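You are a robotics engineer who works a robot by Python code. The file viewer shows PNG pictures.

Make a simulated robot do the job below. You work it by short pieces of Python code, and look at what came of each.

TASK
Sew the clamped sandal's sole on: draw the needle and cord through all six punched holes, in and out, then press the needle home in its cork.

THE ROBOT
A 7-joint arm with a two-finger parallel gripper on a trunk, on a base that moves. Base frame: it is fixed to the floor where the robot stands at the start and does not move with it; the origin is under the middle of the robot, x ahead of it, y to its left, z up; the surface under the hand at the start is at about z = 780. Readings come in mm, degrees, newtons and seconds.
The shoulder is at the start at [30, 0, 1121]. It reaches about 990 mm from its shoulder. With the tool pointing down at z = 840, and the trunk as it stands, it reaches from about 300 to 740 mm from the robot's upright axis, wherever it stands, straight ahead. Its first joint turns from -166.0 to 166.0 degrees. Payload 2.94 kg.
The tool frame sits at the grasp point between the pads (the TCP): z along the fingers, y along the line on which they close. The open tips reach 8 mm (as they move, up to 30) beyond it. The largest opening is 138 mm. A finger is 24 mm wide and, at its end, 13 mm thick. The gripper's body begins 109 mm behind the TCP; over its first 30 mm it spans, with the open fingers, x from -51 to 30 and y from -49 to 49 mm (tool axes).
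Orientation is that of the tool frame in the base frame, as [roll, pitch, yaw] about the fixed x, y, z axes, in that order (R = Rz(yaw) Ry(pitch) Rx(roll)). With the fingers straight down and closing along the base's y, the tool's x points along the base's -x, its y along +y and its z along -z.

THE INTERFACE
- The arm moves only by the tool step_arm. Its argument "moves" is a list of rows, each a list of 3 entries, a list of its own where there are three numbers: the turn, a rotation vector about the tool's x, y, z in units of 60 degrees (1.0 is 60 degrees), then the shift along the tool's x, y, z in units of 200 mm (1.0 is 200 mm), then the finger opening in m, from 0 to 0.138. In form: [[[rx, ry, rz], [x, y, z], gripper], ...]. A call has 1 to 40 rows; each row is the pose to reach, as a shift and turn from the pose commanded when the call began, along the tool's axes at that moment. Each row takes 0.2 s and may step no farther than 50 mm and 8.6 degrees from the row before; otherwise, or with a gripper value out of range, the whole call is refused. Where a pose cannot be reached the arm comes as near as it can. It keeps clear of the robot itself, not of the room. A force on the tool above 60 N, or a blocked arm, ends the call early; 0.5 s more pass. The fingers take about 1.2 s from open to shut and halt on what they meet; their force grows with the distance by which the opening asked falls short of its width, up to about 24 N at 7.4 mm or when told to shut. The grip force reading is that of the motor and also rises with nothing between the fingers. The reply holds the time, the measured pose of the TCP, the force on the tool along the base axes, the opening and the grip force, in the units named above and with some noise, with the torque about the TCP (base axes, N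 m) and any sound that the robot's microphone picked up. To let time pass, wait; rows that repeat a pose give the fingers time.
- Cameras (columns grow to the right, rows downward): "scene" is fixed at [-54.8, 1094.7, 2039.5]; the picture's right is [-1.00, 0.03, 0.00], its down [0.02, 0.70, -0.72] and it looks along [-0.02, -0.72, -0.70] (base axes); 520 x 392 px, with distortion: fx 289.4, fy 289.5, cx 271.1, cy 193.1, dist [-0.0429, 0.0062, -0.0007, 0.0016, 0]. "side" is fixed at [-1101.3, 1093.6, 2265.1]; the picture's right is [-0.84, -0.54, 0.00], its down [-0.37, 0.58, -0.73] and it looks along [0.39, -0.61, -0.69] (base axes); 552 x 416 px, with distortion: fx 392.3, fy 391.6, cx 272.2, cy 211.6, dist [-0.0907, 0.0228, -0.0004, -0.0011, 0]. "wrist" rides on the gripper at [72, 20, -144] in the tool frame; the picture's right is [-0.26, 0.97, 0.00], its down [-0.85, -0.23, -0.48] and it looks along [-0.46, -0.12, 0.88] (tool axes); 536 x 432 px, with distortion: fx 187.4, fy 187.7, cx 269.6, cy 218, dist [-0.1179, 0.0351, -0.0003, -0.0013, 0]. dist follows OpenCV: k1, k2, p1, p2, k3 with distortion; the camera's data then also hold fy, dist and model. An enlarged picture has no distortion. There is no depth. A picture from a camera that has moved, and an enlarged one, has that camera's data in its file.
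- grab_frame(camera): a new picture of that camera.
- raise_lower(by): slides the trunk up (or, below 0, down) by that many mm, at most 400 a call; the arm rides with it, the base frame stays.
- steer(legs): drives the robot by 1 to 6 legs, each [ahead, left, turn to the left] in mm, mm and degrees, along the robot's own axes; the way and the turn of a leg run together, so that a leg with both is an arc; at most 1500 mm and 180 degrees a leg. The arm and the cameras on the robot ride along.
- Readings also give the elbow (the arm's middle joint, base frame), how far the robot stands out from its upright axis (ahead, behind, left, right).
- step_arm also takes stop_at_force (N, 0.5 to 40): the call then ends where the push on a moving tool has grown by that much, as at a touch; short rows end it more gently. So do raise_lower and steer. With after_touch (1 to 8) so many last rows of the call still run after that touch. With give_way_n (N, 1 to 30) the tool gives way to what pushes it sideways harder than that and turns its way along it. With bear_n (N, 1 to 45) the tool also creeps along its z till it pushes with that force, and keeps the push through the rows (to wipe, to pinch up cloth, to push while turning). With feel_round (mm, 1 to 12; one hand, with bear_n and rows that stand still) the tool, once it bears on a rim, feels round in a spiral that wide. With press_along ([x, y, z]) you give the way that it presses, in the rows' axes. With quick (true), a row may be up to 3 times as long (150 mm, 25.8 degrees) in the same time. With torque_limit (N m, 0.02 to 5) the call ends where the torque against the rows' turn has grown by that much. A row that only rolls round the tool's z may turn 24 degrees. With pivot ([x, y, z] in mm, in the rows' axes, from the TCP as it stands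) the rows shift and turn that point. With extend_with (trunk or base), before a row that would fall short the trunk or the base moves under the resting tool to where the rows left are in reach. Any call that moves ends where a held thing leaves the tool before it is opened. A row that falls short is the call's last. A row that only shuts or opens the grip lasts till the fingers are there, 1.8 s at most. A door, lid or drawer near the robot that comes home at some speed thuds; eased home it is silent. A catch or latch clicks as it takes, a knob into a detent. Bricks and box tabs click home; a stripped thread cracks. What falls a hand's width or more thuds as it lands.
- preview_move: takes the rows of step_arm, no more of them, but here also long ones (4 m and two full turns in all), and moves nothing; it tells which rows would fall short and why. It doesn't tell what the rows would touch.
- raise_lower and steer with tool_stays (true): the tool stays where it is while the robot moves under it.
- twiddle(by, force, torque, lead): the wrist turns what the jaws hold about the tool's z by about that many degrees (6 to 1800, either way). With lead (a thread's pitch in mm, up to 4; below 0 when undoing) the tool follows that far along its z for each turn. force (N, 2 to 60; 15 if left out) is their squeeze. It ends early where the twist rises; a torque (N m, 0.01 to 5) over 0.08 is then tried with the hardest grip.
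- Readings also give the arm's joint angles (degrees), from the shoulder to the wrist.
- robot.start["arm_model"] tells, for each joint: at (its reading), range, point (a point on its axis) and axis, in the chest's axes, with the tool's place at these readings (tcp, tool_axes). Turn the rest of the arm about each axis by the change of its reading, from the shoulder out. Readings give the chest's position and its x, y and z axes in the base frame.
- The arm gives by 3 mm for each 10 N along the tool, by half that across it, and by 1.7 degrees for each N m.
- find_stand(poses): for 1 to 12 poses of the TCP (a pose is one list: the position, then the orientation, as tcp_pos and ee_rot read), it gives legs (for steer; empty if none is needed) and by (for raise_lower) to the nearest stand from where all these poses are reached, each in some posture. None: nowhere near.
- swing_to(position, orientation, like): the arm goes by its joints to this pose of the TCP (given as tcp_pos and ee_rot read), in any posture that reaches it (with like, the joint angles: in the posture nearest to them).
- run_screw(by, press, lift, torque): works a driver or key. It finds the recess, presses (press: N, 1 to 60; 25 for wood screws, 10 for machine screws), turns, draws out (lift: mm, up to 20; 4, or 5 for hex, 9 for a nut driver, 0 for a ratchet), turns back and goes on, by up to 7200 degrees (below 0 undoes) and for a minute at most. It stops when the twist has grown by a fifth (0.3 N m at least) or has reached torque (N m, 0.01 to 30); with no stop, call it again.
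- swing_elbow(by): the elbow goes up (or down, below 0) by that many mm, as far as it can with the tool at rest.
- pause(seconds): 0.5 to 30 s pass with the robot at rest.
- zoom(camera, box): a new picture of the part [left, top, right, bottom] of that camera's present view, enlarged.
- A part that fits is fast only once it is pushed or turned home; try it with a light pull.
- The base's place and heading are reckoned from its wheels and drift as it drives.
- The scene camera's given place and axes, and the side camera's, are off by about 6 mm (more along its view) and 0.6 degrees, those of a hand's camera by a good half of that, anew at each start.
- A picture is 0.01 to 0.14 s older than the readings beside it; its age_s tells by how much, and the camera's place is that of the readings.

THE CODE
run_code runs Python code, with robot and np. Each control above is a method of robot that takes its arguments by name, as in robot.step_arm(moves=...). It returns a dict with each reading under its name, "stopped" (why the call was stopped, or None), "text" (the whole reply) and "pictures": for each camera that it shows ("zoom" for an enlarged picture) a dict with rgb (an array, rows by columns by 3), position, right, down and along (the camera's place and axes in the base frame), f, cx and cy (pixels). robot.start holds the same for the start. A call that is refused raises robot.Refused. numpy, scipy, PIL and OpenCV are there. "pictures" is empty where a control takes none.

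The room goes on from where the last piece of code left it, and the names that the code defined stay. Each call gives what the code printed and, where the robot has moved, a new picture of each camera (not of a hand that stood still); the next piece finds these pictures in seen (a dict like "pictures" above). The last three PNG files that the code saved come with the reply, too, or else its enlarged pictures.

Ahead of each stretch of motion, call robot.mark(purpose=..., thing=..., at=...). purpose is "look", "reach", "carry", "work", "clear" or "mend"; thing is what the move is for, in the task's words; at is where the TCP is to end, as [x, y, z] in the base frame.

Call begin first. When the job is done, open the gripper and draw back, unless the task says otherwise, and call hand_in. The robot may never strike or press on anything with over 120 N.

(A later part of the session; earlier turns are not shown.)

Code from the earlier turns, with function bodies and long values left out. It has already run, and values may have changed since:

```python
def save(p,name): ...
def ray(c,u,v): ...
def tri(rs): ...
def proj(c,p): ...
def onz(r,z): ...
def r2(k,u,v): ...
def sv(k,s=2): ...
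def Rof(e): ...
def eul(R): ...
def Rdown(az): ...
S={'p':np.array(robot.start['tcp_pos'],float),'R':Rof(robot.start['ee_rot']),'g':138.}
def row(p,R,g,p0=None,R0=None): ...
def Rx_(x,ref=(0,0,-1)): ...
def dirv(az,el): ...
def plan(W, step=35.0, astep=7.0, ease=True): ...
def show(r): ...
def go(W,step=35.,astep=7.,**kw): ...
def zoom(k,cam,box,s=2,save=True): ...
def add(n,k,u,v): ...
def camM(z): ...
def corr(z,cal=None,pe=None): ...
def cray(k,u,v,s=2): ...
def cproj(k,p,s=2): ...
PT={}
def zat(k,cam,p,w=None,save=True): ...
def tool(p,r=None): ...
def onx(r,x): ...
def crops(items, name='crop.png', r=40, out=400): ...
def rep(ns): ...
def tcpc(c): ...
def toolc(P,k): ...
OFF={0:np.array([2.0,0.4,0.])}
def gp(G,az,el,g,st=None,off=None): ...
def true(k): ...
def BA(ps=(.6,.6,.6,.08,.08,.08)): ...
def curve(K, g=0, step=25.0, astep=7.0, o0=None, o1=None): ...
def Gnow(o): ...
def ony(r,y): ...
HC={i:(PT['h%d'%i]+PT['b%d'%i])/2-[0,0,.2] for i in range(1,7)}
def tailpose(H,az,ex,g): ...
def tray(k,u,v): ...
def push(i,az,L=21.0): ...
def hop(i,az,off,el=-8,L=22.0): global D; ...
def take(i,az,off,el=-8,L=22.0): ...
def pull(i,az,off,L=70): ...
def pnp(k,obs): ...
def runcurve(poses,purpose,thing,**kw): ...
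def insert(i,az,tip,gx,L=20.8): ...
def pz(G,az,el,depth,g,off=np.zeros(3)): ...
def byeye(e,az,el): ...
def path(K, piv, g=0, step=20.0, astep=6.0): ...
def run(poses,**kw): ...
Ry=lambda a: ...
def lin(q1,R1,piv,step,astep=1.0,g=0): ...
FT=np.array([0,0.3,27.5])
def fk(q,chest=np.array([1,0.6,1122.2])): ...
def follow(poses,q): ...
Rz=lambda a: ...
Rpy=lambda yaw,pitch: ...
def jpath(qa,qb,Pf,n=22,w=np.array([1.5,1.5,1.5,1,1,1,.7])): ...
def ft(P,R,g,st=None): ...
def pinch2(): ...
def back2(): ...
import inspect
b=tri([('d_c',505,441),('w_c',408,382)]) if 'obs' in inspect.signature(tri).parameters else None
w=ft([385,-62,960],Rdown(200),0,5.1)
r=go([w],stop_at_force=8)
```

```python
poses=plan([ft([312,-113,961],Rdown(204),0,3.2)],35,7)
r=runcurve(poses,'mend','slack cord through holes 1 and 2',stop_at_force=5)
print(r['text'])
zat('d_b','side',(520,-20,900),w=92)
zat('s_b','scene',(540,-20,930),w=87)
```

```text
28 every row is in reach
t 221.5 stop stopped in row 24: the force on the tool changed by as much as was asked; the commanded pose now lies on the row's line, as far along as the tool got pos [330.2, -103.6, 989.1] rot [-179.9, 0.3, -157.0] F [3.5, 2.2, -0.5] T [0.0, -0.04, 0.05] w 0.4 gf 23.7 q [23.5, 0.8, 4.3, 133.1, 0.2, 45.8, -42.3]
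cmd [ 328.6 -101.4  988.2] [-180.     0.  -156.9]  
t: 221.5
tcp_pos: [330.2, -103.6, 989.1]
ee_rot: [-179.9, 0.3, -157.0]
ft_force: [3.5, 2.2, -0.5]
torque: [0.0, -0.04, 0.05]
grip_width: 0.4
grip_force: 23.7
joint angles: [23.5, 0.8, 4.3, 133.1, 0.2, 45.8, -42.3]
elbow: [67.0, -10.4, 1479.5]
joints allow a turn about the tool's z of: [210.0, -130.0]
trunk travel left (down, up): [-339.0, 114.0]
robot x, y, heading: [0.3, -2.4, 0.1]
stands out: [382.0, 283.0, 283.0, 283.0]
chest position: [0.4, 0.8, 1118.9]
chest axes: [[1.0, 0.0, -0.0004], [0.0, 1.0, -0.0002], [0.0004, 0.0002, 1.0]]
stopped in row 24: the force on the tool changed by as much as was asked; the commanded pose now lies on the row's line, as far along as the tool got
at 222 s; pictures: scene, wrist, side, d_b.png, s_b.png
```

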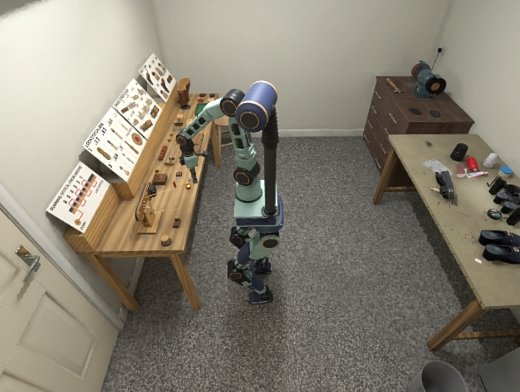

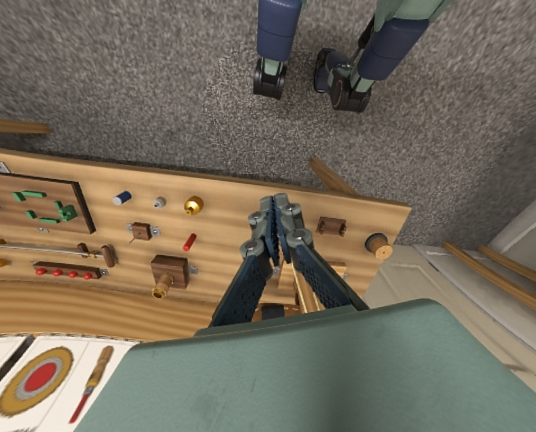

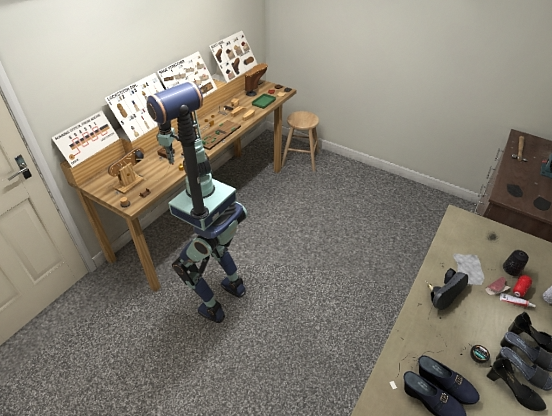

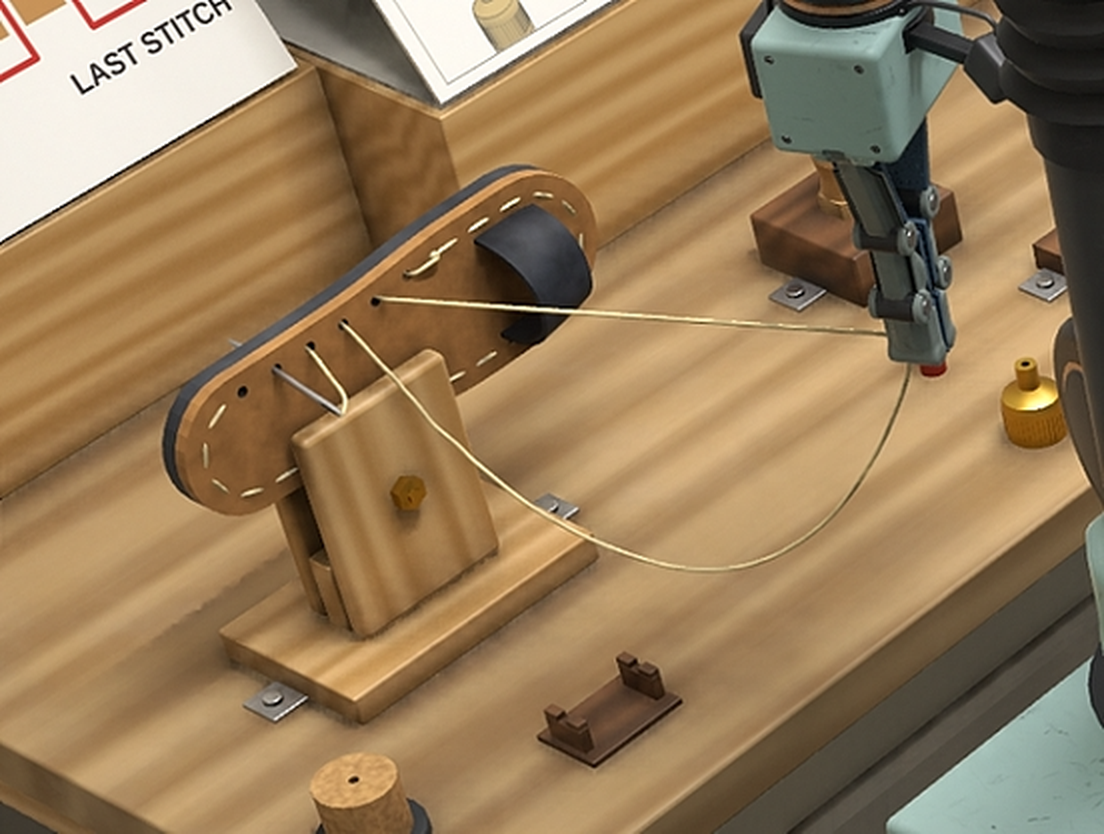

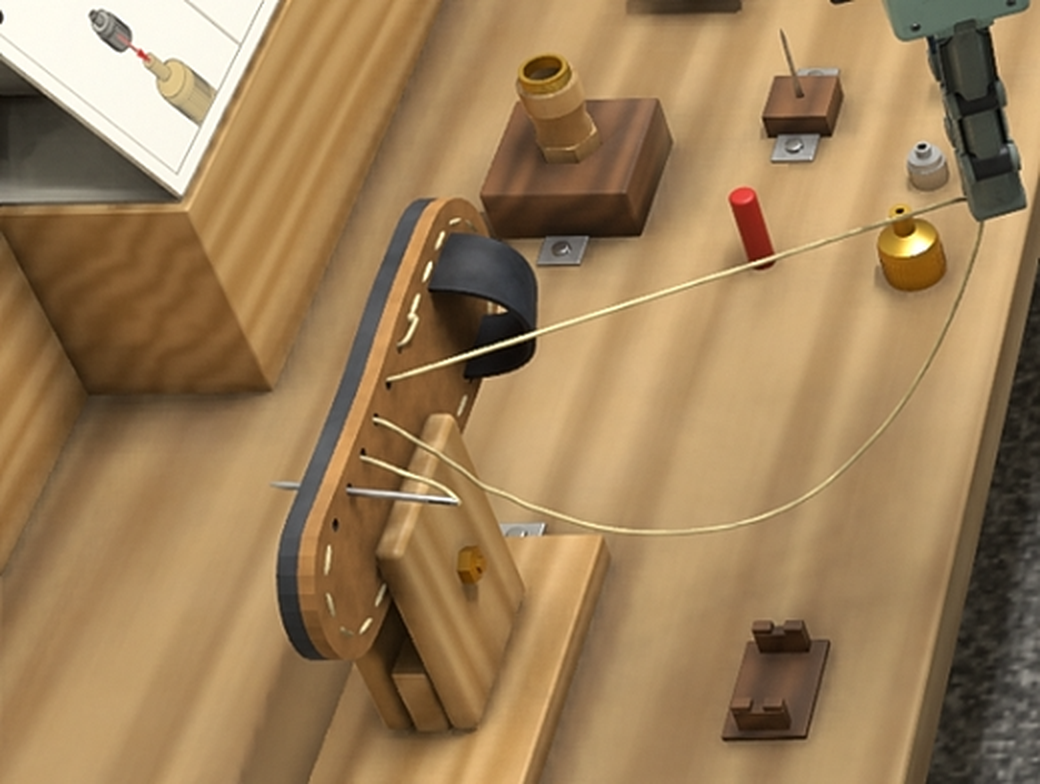

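```python
D=21.0
f=S['p']+S['R']@FT
p1=path([(f+[22,10,22],Rdown(178))],FT,g=9,step=12,astep=7)
r=runcurve(p1,'mend','slack cord, let go')
off0=np.array([0.2,0.4,0.7])
Gn=np.array([570.6,73.2,955.3])
Rn=Rx_(dirv(0,7.5))
GP=np.array([0,0,D])
p2=path([(np.array([440,-15,1000]),Rdown(105)),(np.array([530,55,998]),Rx_(dirv(30,5))),(Gn+[-2,0,22]-off0,Rn)],GP,g=9,step=25,astep=7)
r=runcurve(p2,'mend','needle parked in hole 5')
zoom('w_c','wrist',[200,130,360,259])
zat('d_c','side',(500,-10,860),w=100)
zat('s_c','scene',(520,10,890),w=100)
```

```text
6 every row is in reach
t 223.4 stop None pos [349.3, -91.8, 1010.3] rot [-179.8, 0.0, 178.0] F [0.2, -0.6, 0.0] T [0.01, -0.01, -0.01] w 8.1 gf 0.1 q [21.3, 1.0, 5.4, 128.6, -0.3, 50.2, -13.8]
cmd [ 350.5  -91.4 1010.2] [-180.    0.  178.]  
28 every row is in reach
t 229.3 stop None pos [565.3, 71.6, 997.1] rot [179.7, -7.5, 0.3] F [-0.8, 0.7, -0.4] T [0.04, 0.0, 0.0] w 9.0 gf 0.0 q [-34.2, 30.4, -34.8, 96.1, 20.5, 52.2, 172.2]
cmd [565.7  72.8 997.4] [180.   -7.5   0. ]
at 229 s; pictures: scene, wrist, side, w_c.png, d_c.png, s_c.png
```

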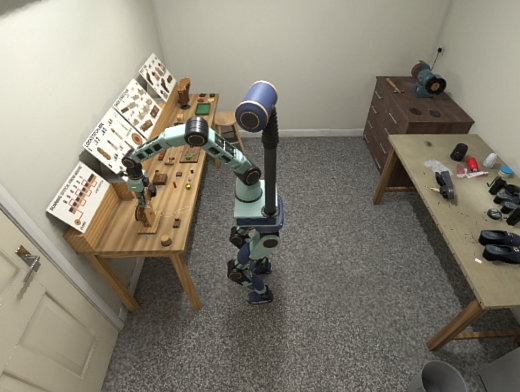

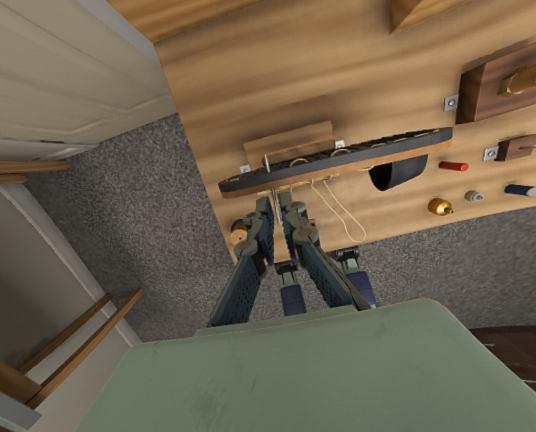

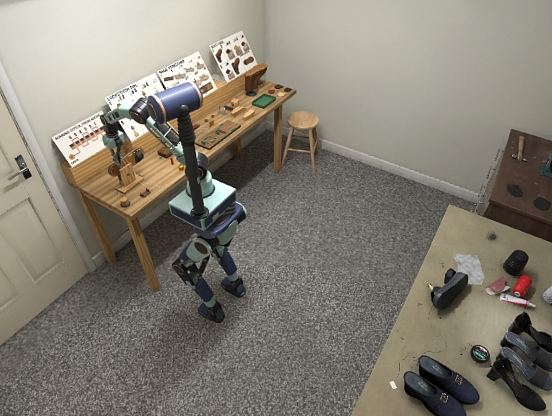

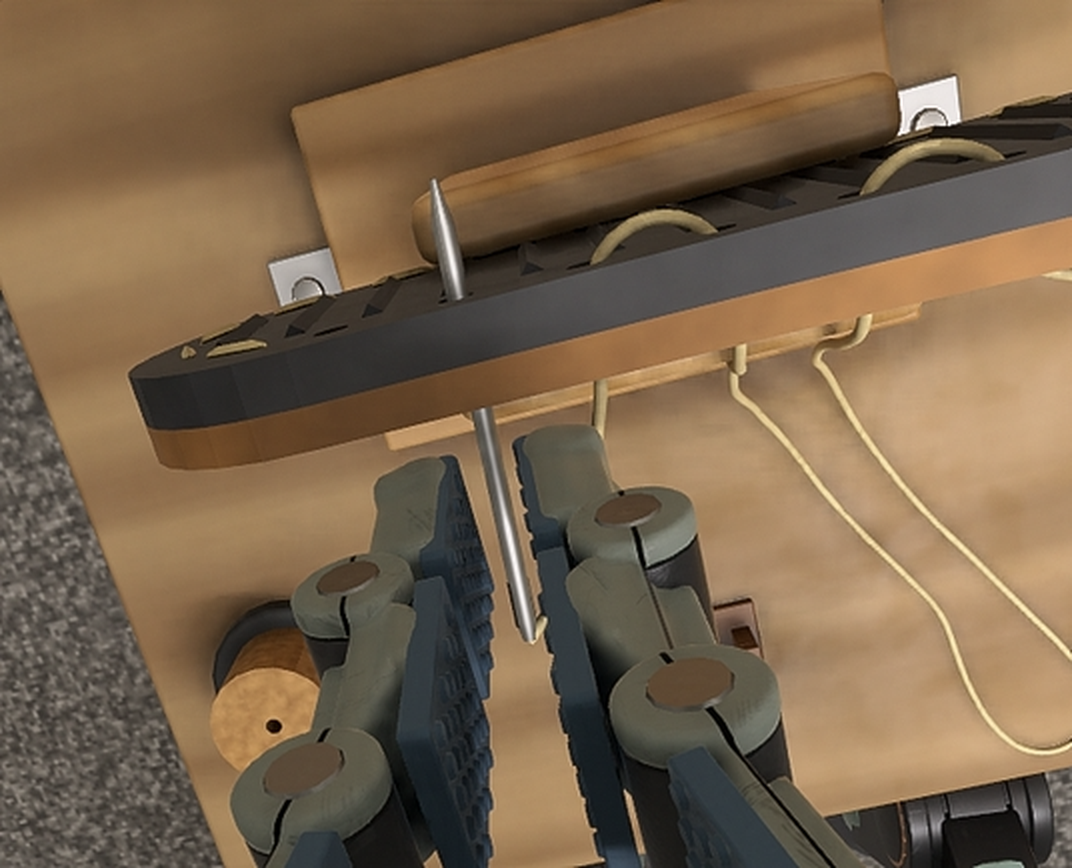

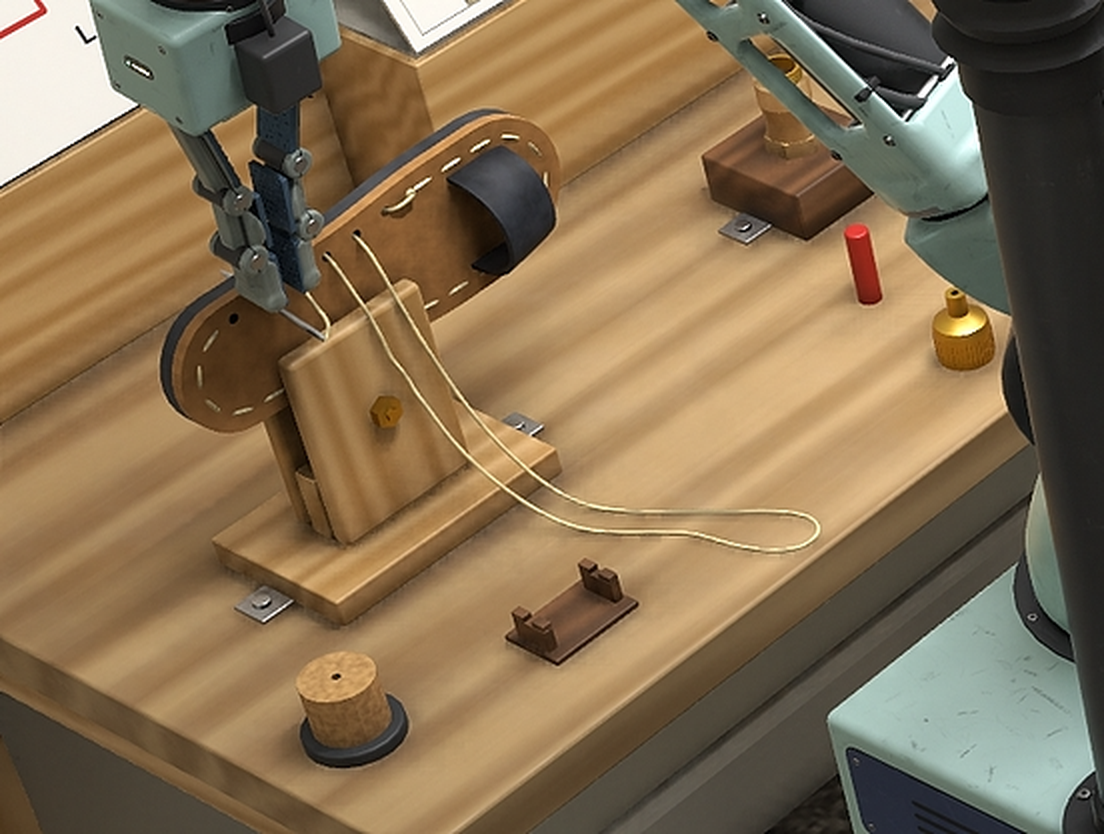

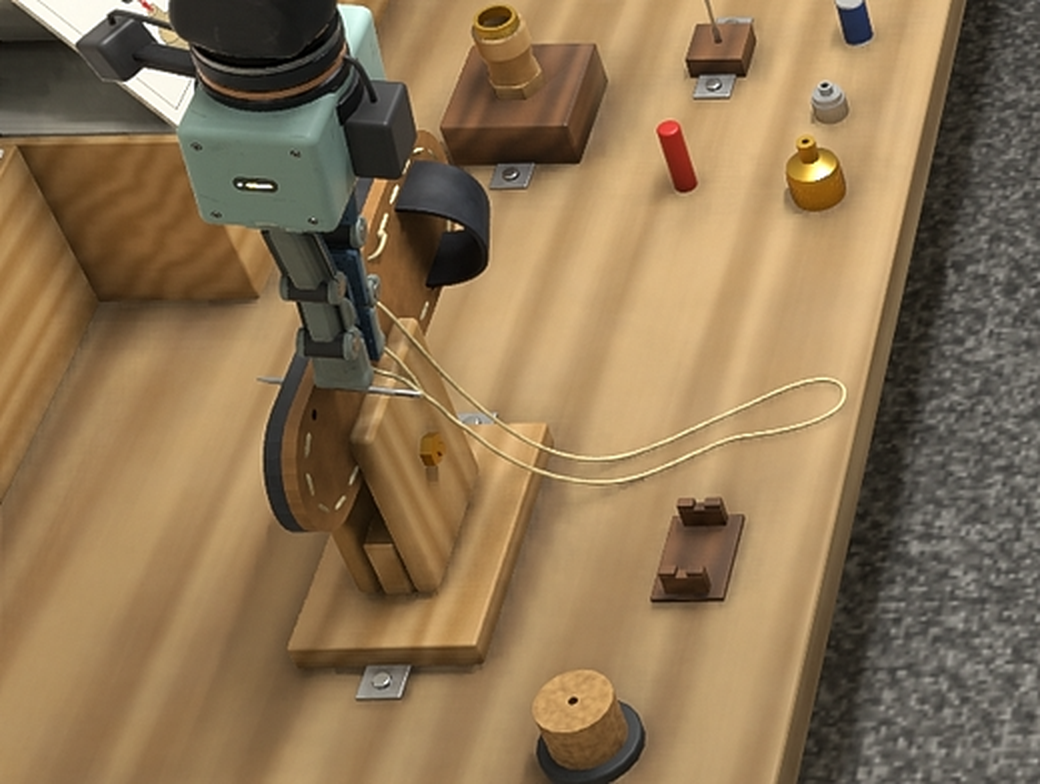

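```python
print({k:np.round(cproj('w_c',PT[k]),1) for k in ['b1','b2','b3','b4','b5','b6','cork','boltL','boltR']})
crops([('w_c',330,331),('w_c',456,299),('w_c',591,265),('w_c',273,726),('w_c',434,179),('w_c',532,640)],r=30)
p,R=pnp('w_c',{'b6':(330,331),'b5':(457,299),'cork':(273,726)})
print(p,R)
for uv,zz in [((434,179),962),((532,640),951.1)]:
    print(onz(cray('w_c',*uv),zz))
```

```text
{'b1': array([1014. ,  152.2]), 'b2': array([864.7, 189.3]), 'b3': array([724.8, 225.8]), 'b4': array([591. , 260.8]), 'b5': array([461.9, 294.8]), 'b6': array([336.4, 327.6]), 'cork': array([277.9, 725.1]), 'boltL': array([310.7, 292.2]), 'boltR': array([932.7, 124.3])}
res [ 0.7  0.1 -0.9 -0.6  0.9  0.7] true-cmd [ 0.5  0.4 -0.2] [179.7  -7.5   0.3]
[566.1  73.2 997.2] [[ 1.   0.   0.1]
 [ 0.  -1.  -0. ]
 [ 0.1  0.  -1. ]]
[619.5  70.9 962. ]
[538.4  75.  951.1]
at 229 s; pictures: crop.png
```

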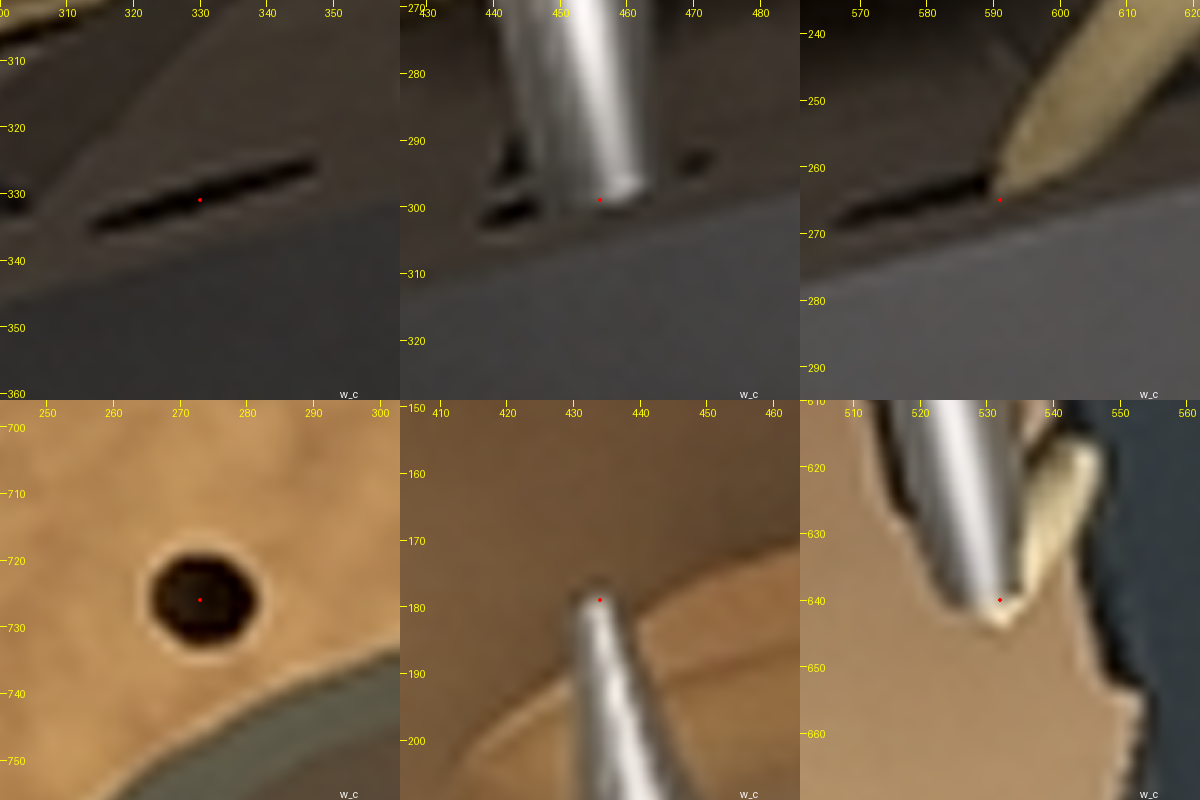

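```python
off0=np.array([0.5,0.4,-0.1]);OFF[0]=off0.copy();D=21.0
w=gp([570.3,72.9,955.2],0,7.5,9,4.5,off0)
robot.mark(purpose='mend',thing='needle parked in hole 5',at=w[0].tolist())
r=go([w],stop_at_force=4);assert not r['stopped']
r=go([(S['p'],None,0)]);assert r['grip_width']>1.5
zoom('w_b','wrist',[220,150,330,239])
H=HC[5];print(H)
W=[gp(H-32*dirv(0,4.5),0,4.5,0,3,off0),gp(H-45*dirv(0,1.5),0,1.5,0,4,off0),gp(H-70*dirv(0,0),0,0,0,5,off0)]
robot.mark(purpose='mend',thing='needle back out of hole 5',at=W[-1][0].tolist())
r=go(W,stop_at_force=6)
zoom('w_c','wrist',[220,150,330,239])
zat('s_c','scene',(540,50,930),w=87)
```

```text
t 230.7 stop None pos [566.3, 72.3, 975.2] rot [179.7, -7.5, 0.4] F [0.6, -0.4, -0.1] T [0.0, -0.01, 0.0] w 8.2 gf 0.1 q [-38.1, 34.2, -40.8, 97.1, 27.2, 50.9, 167.2]
cmd [567.1  72.5 976.1] [180.   -7.5   0. ]  
t 231.5 stop None pos [566.2, 72.5, 975.2] rot [179.9, -7.5, -0.2] F [0.2, 0.5, 0.0] T [-0.01, 0.03, 0.08] w 3.0 gf 20.9 q [-38.3, 34.2, -40.9, 97.1, 27.2, 50.9, 167.7]
cmd [567.1  72.5 976.1] [180.   -7.5   0. ]  [-0.28, -0.19, -0.3]
[593.2  72.4 957.9]
t 234.3 stop None pos [522.5, 72.2, 979.4] rot [-180.0, -0.2, 0.2] F [0.4, -0.2, -0.7] T [-0.05, -0.03, -0.01] w 2.8 gf 20.3 q [-40.7, 33.1, -43.7, 99.0, 26.3, 58.4, 167.5]
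cmd [522.7  72.  979. ] [180.   0.   0.]
at 234 s; pictures: scene, wrist, side, w_b.png, w_c.png, s_c.png
```

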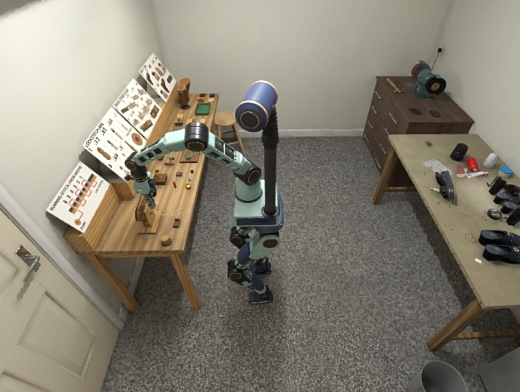

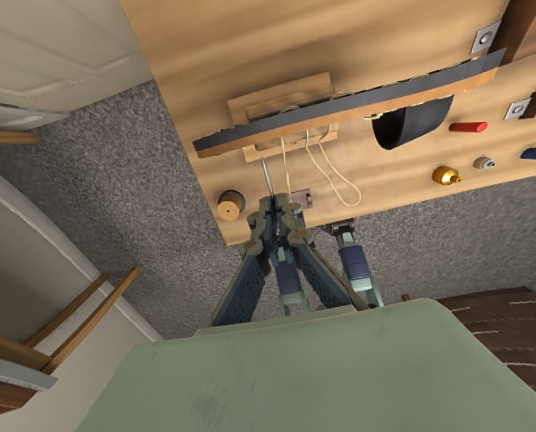

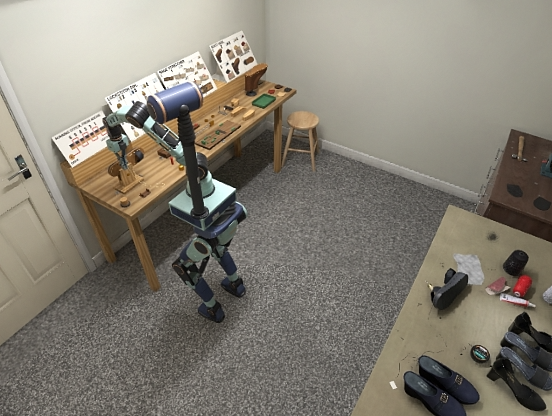

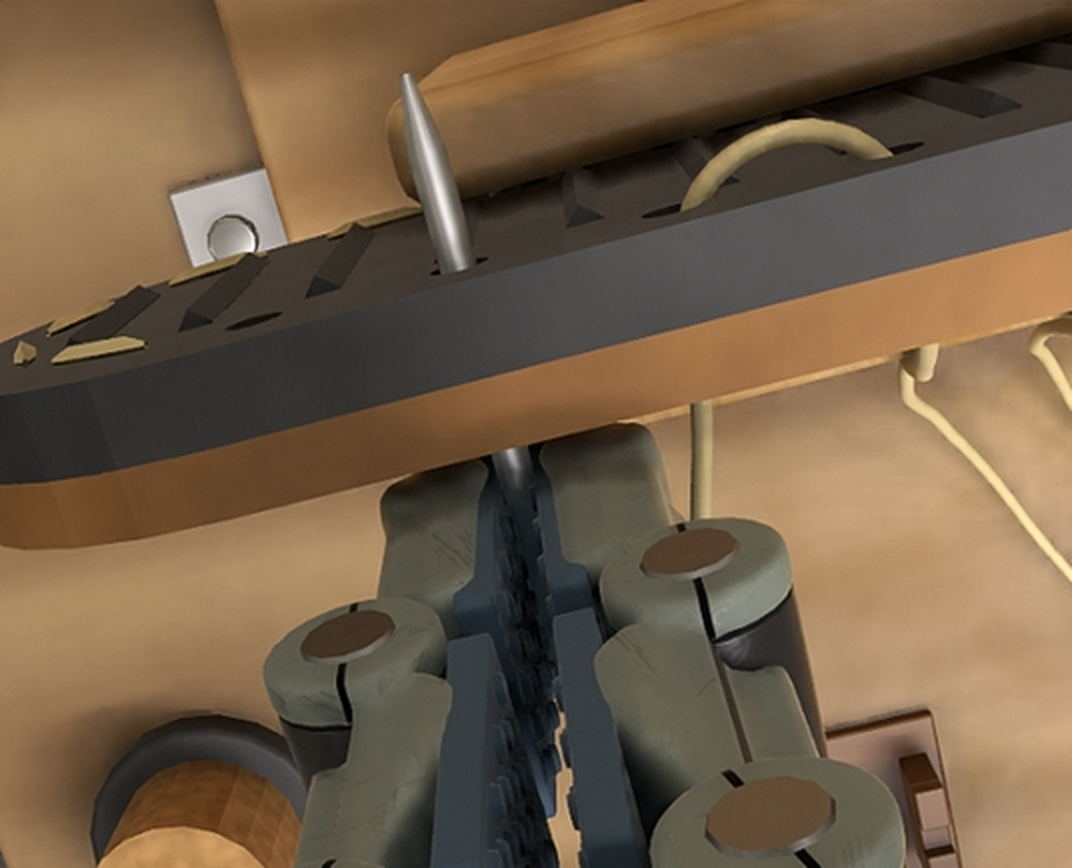

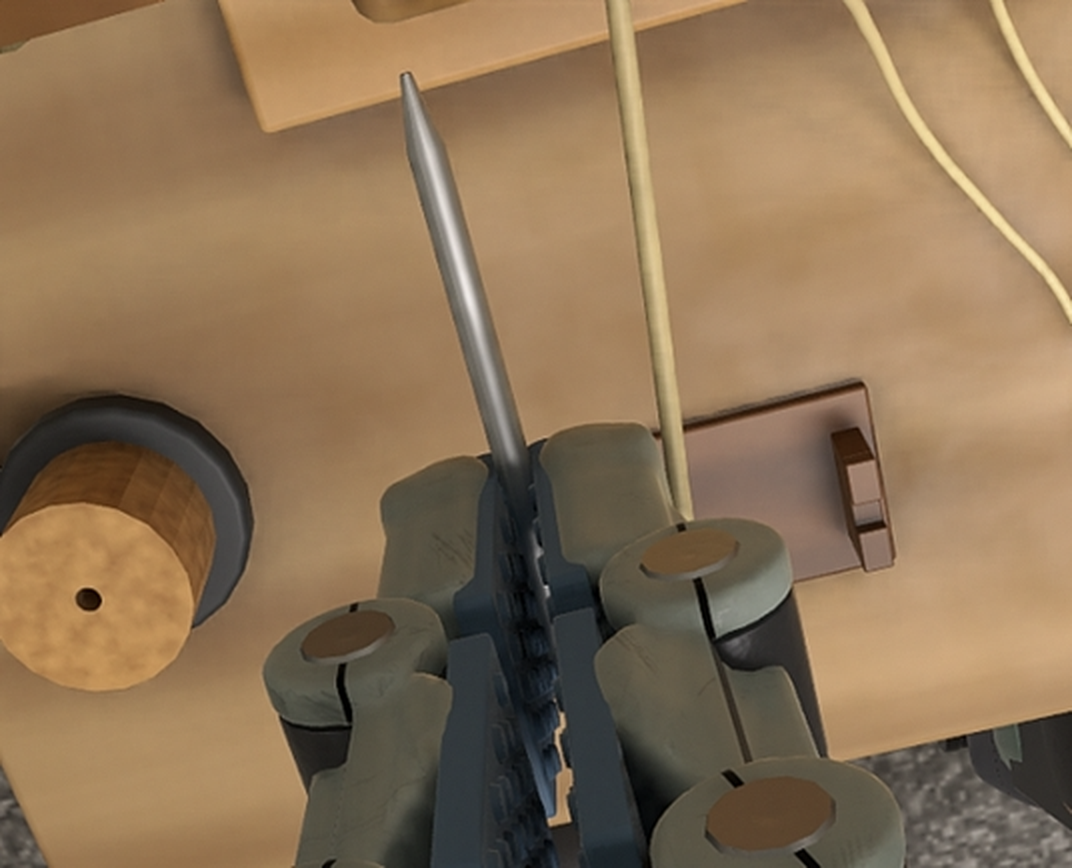

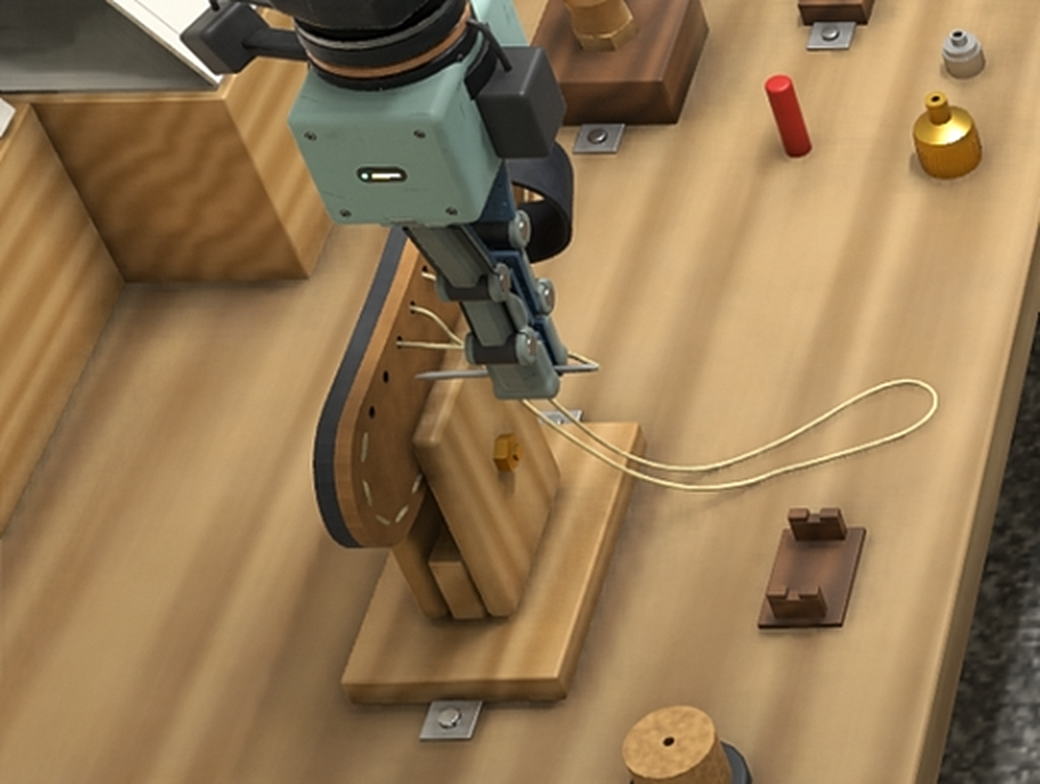

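```python
h4=np.array(PT['h4']);dv=dirv(147,6)
K=[[*Gnow(off0),0,0],[495,98,963,70,2],[*(h4+175*dv),140,5],[*(h4+240*dv),147,6],[*(h4+450*dv),147,6]]
poses=curve(K,0,22,7,off0,off0)
far=[gp(h4+s*dv,147,6,0,None,off0) for s in (500,550,600,650,700,750,800)]
print(robot.preview_move(moves=[row(*q) for q in poses[::3]+far])['text'])
r=runcurve(poses,'work','cord through holes 3 and 4',stop_at_force=6)
zoom('w_c','wrist',[220,150,330,239])
zat('d_c','side',(480,60,880),w=110)
zat('s_c','scene',(420,130,930),w=150)
```

```text
would fall short: row 13 (row 13: the arm would meet the robot's body; short by 27.0 mm and 0.0 degrees; another posture of the arm reaches the last pose; with extend_with the robot looks for a place from which the rows are in reach)
35 every row is in reach
t 251.0 stop None pos [209.8, 292.2, 1025.0] rot [-179.9, -5.7, 147.2] F [0.8, -0.7, 0.0] T [-0.02, -0.01, 0.01] w 2.8 gf 20.8 q [-49.1, 1.5, 5.0, 125.4, 6.7, 53.7, 82.9]
cmd [ 211.1  293.8 1026.6] [-180.   -6.  147.]
at 252 s; pictures: scene, wrist, side, w_c.png, d_c.png, s_c.png
```

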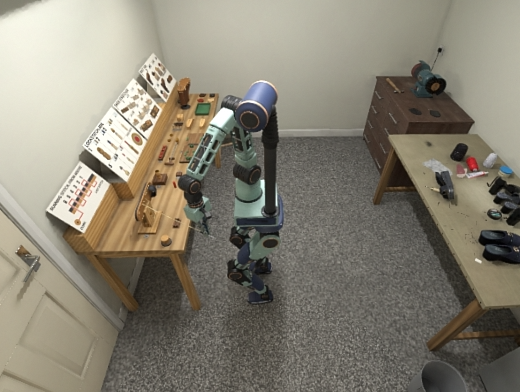

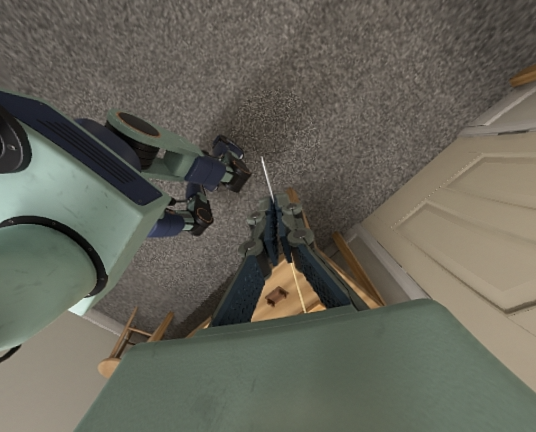

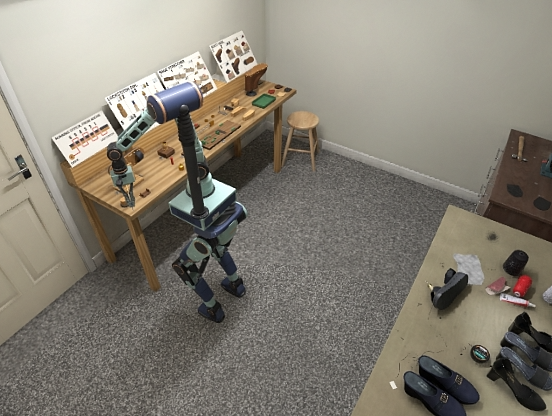

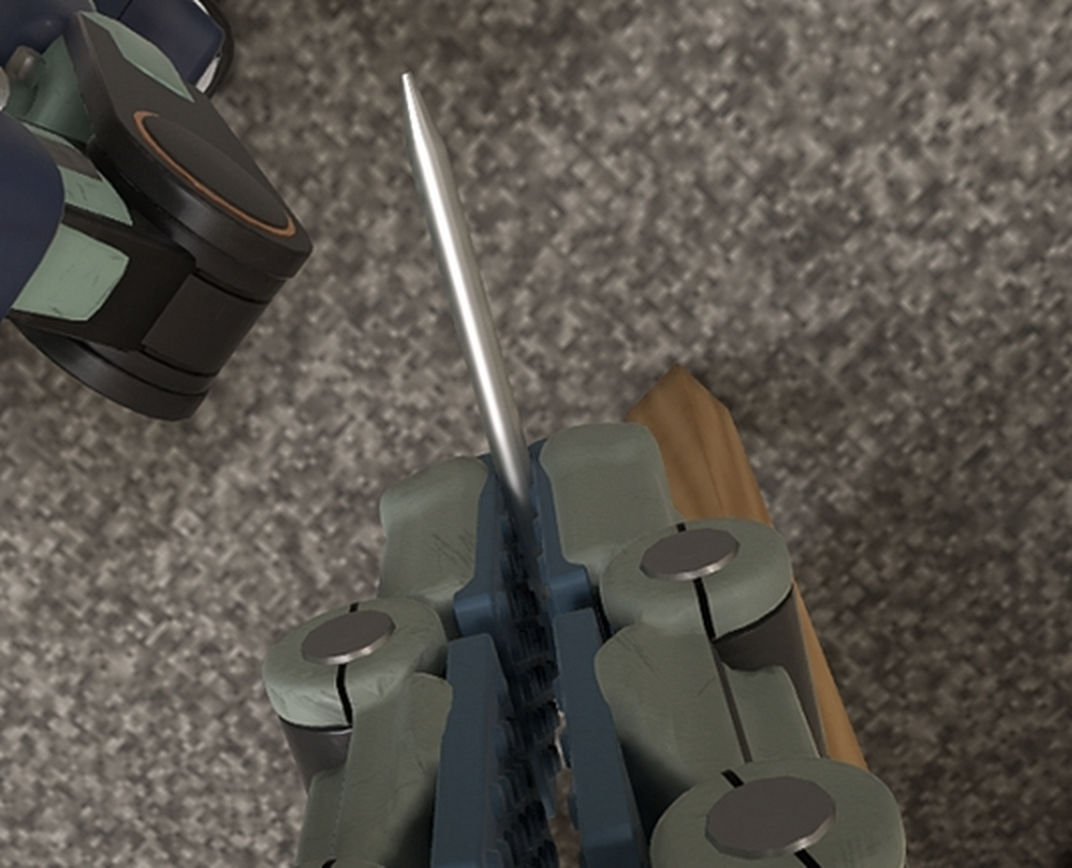

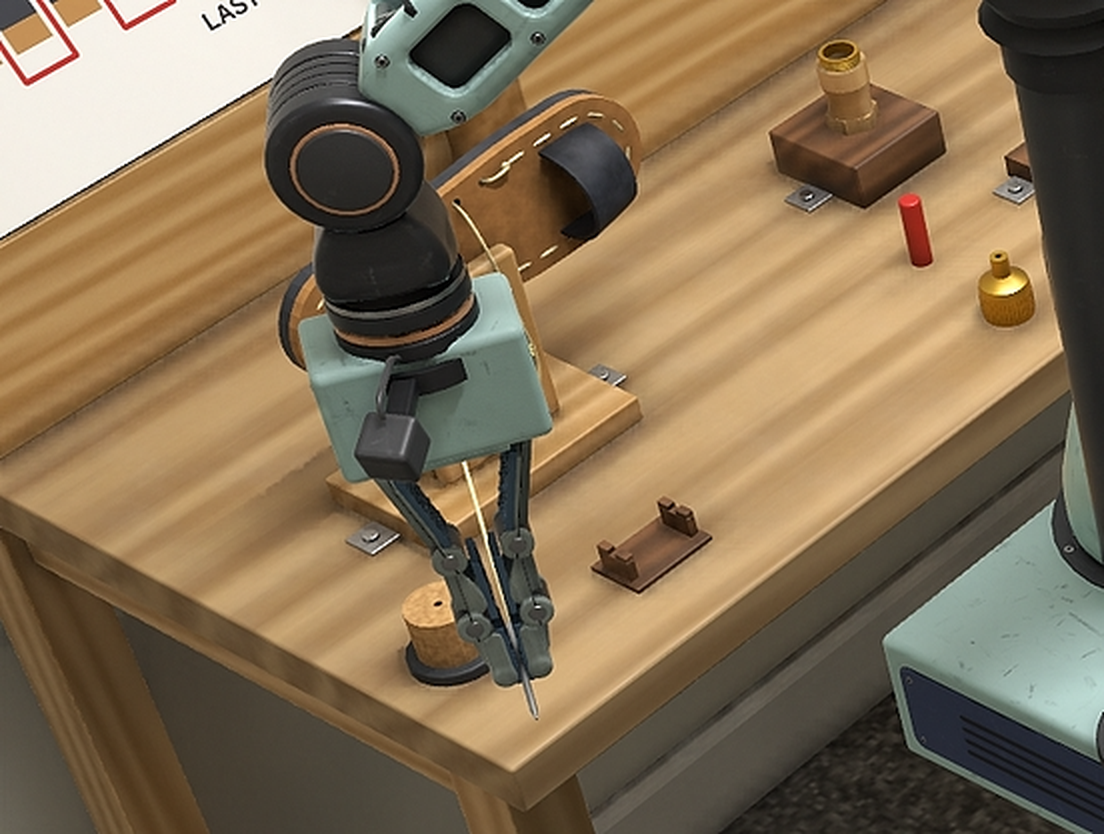

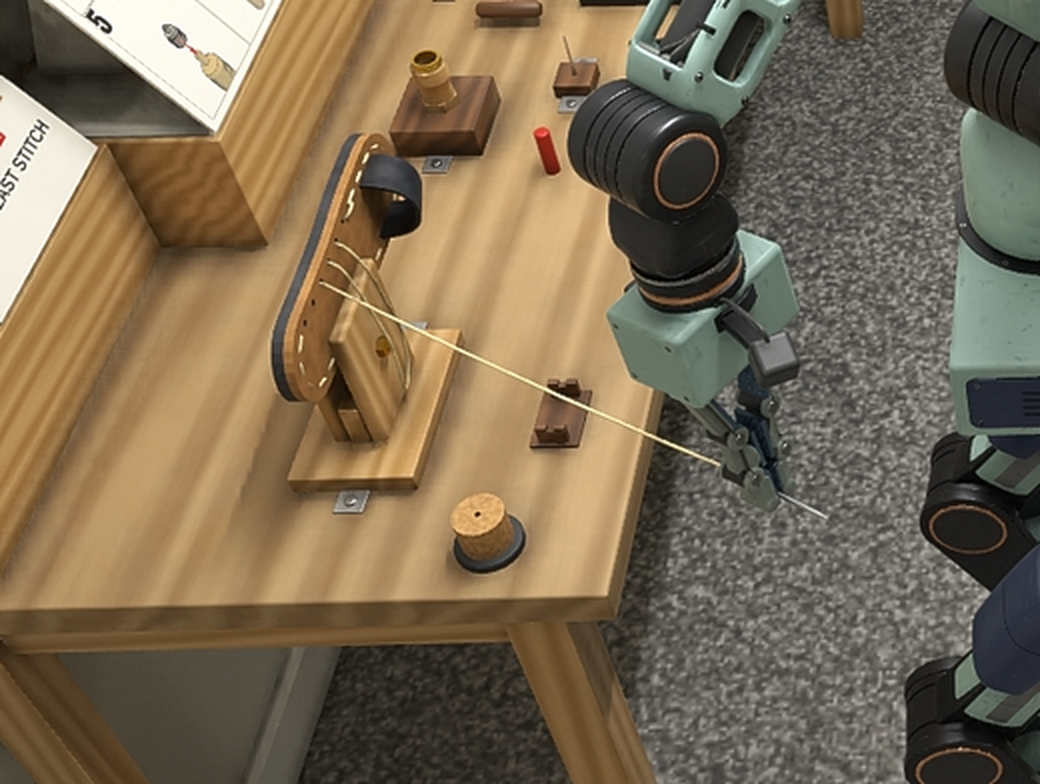

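```python
zat('s_c','scene',(560,30,890),w=50)
for az in (143,141,139):
    dv=dirv(az,6)
    K=[[*Gnow(off0),147,6],[*(h4+520*dirv((az+145)/2,6)),(az+145)/2,6],[*(h4+620*dv),az,6],[*(h4+820*dv),az,6]]
    poses=curve(K,0,22,7,off0,off0)
    print(az,len(poses),robot.preview_move(moves=[row(*q) for q in poses])['text'])
```

```text
143 20 every row is in reach
141 20 every row is in reach
139 20 every row is in reach
at 252 s; pictures: scene, wrist, side, s_c.png
```

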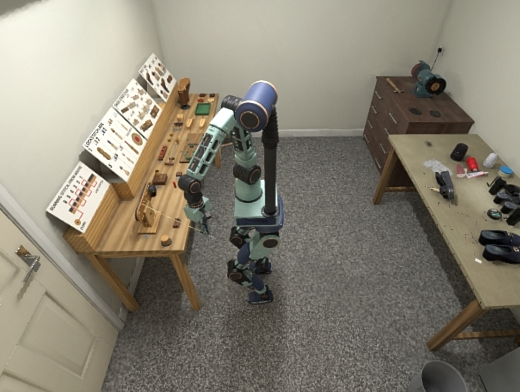

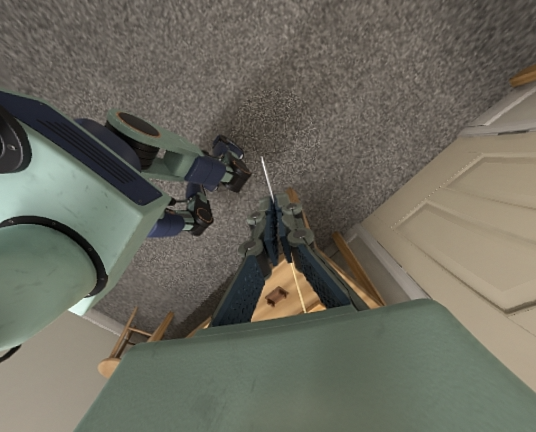

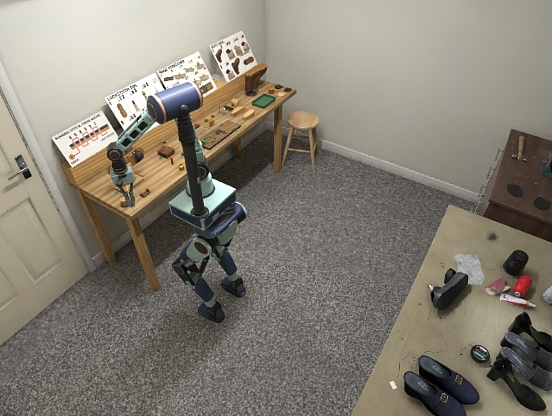

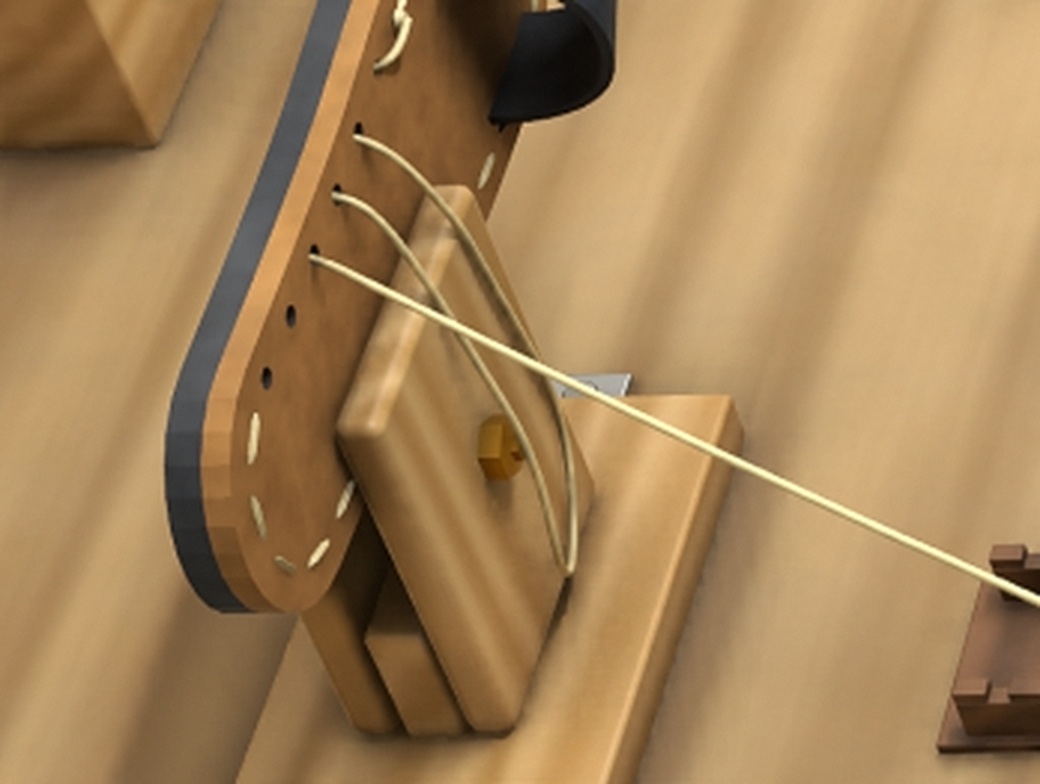

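```python
az=142;dv=dirv(az,6)
K=[[*Gnow(off0),147,6],[*(h4+520*dirv(143.5,6)),143.5,6],[*(h4+620*dv),az,6],[*(h4+728*dv),az,6]]
poses=curve(K,0,10,7,off0,off0)
r=runcurve(poses,'work','cord through holes 3 and 4',stop_at_force=5)
zoom('w_c','wrist',[220,150,330,239])
zat('s_c','scene',(560,30,930),w=50)
```

```text
31 every row is in reach
t 263.6 stop None pos [13.8, 494.0, 1053.5] rot [179.8, -5.9, 142.1] F [0.4, -1.0, 0.0] T [-0.02, 0.01, 0.0] w 2.8 gf 20.8 q [-74.7, 19.4, 18.2, 97.9, -1.7, 59.7, 130.4]
cmd [  15.8  495.6 1055.6] [180.  -6. 142.]
at 264 s; pictures: scene, wrist, side, w_c.png, s_c.png
```

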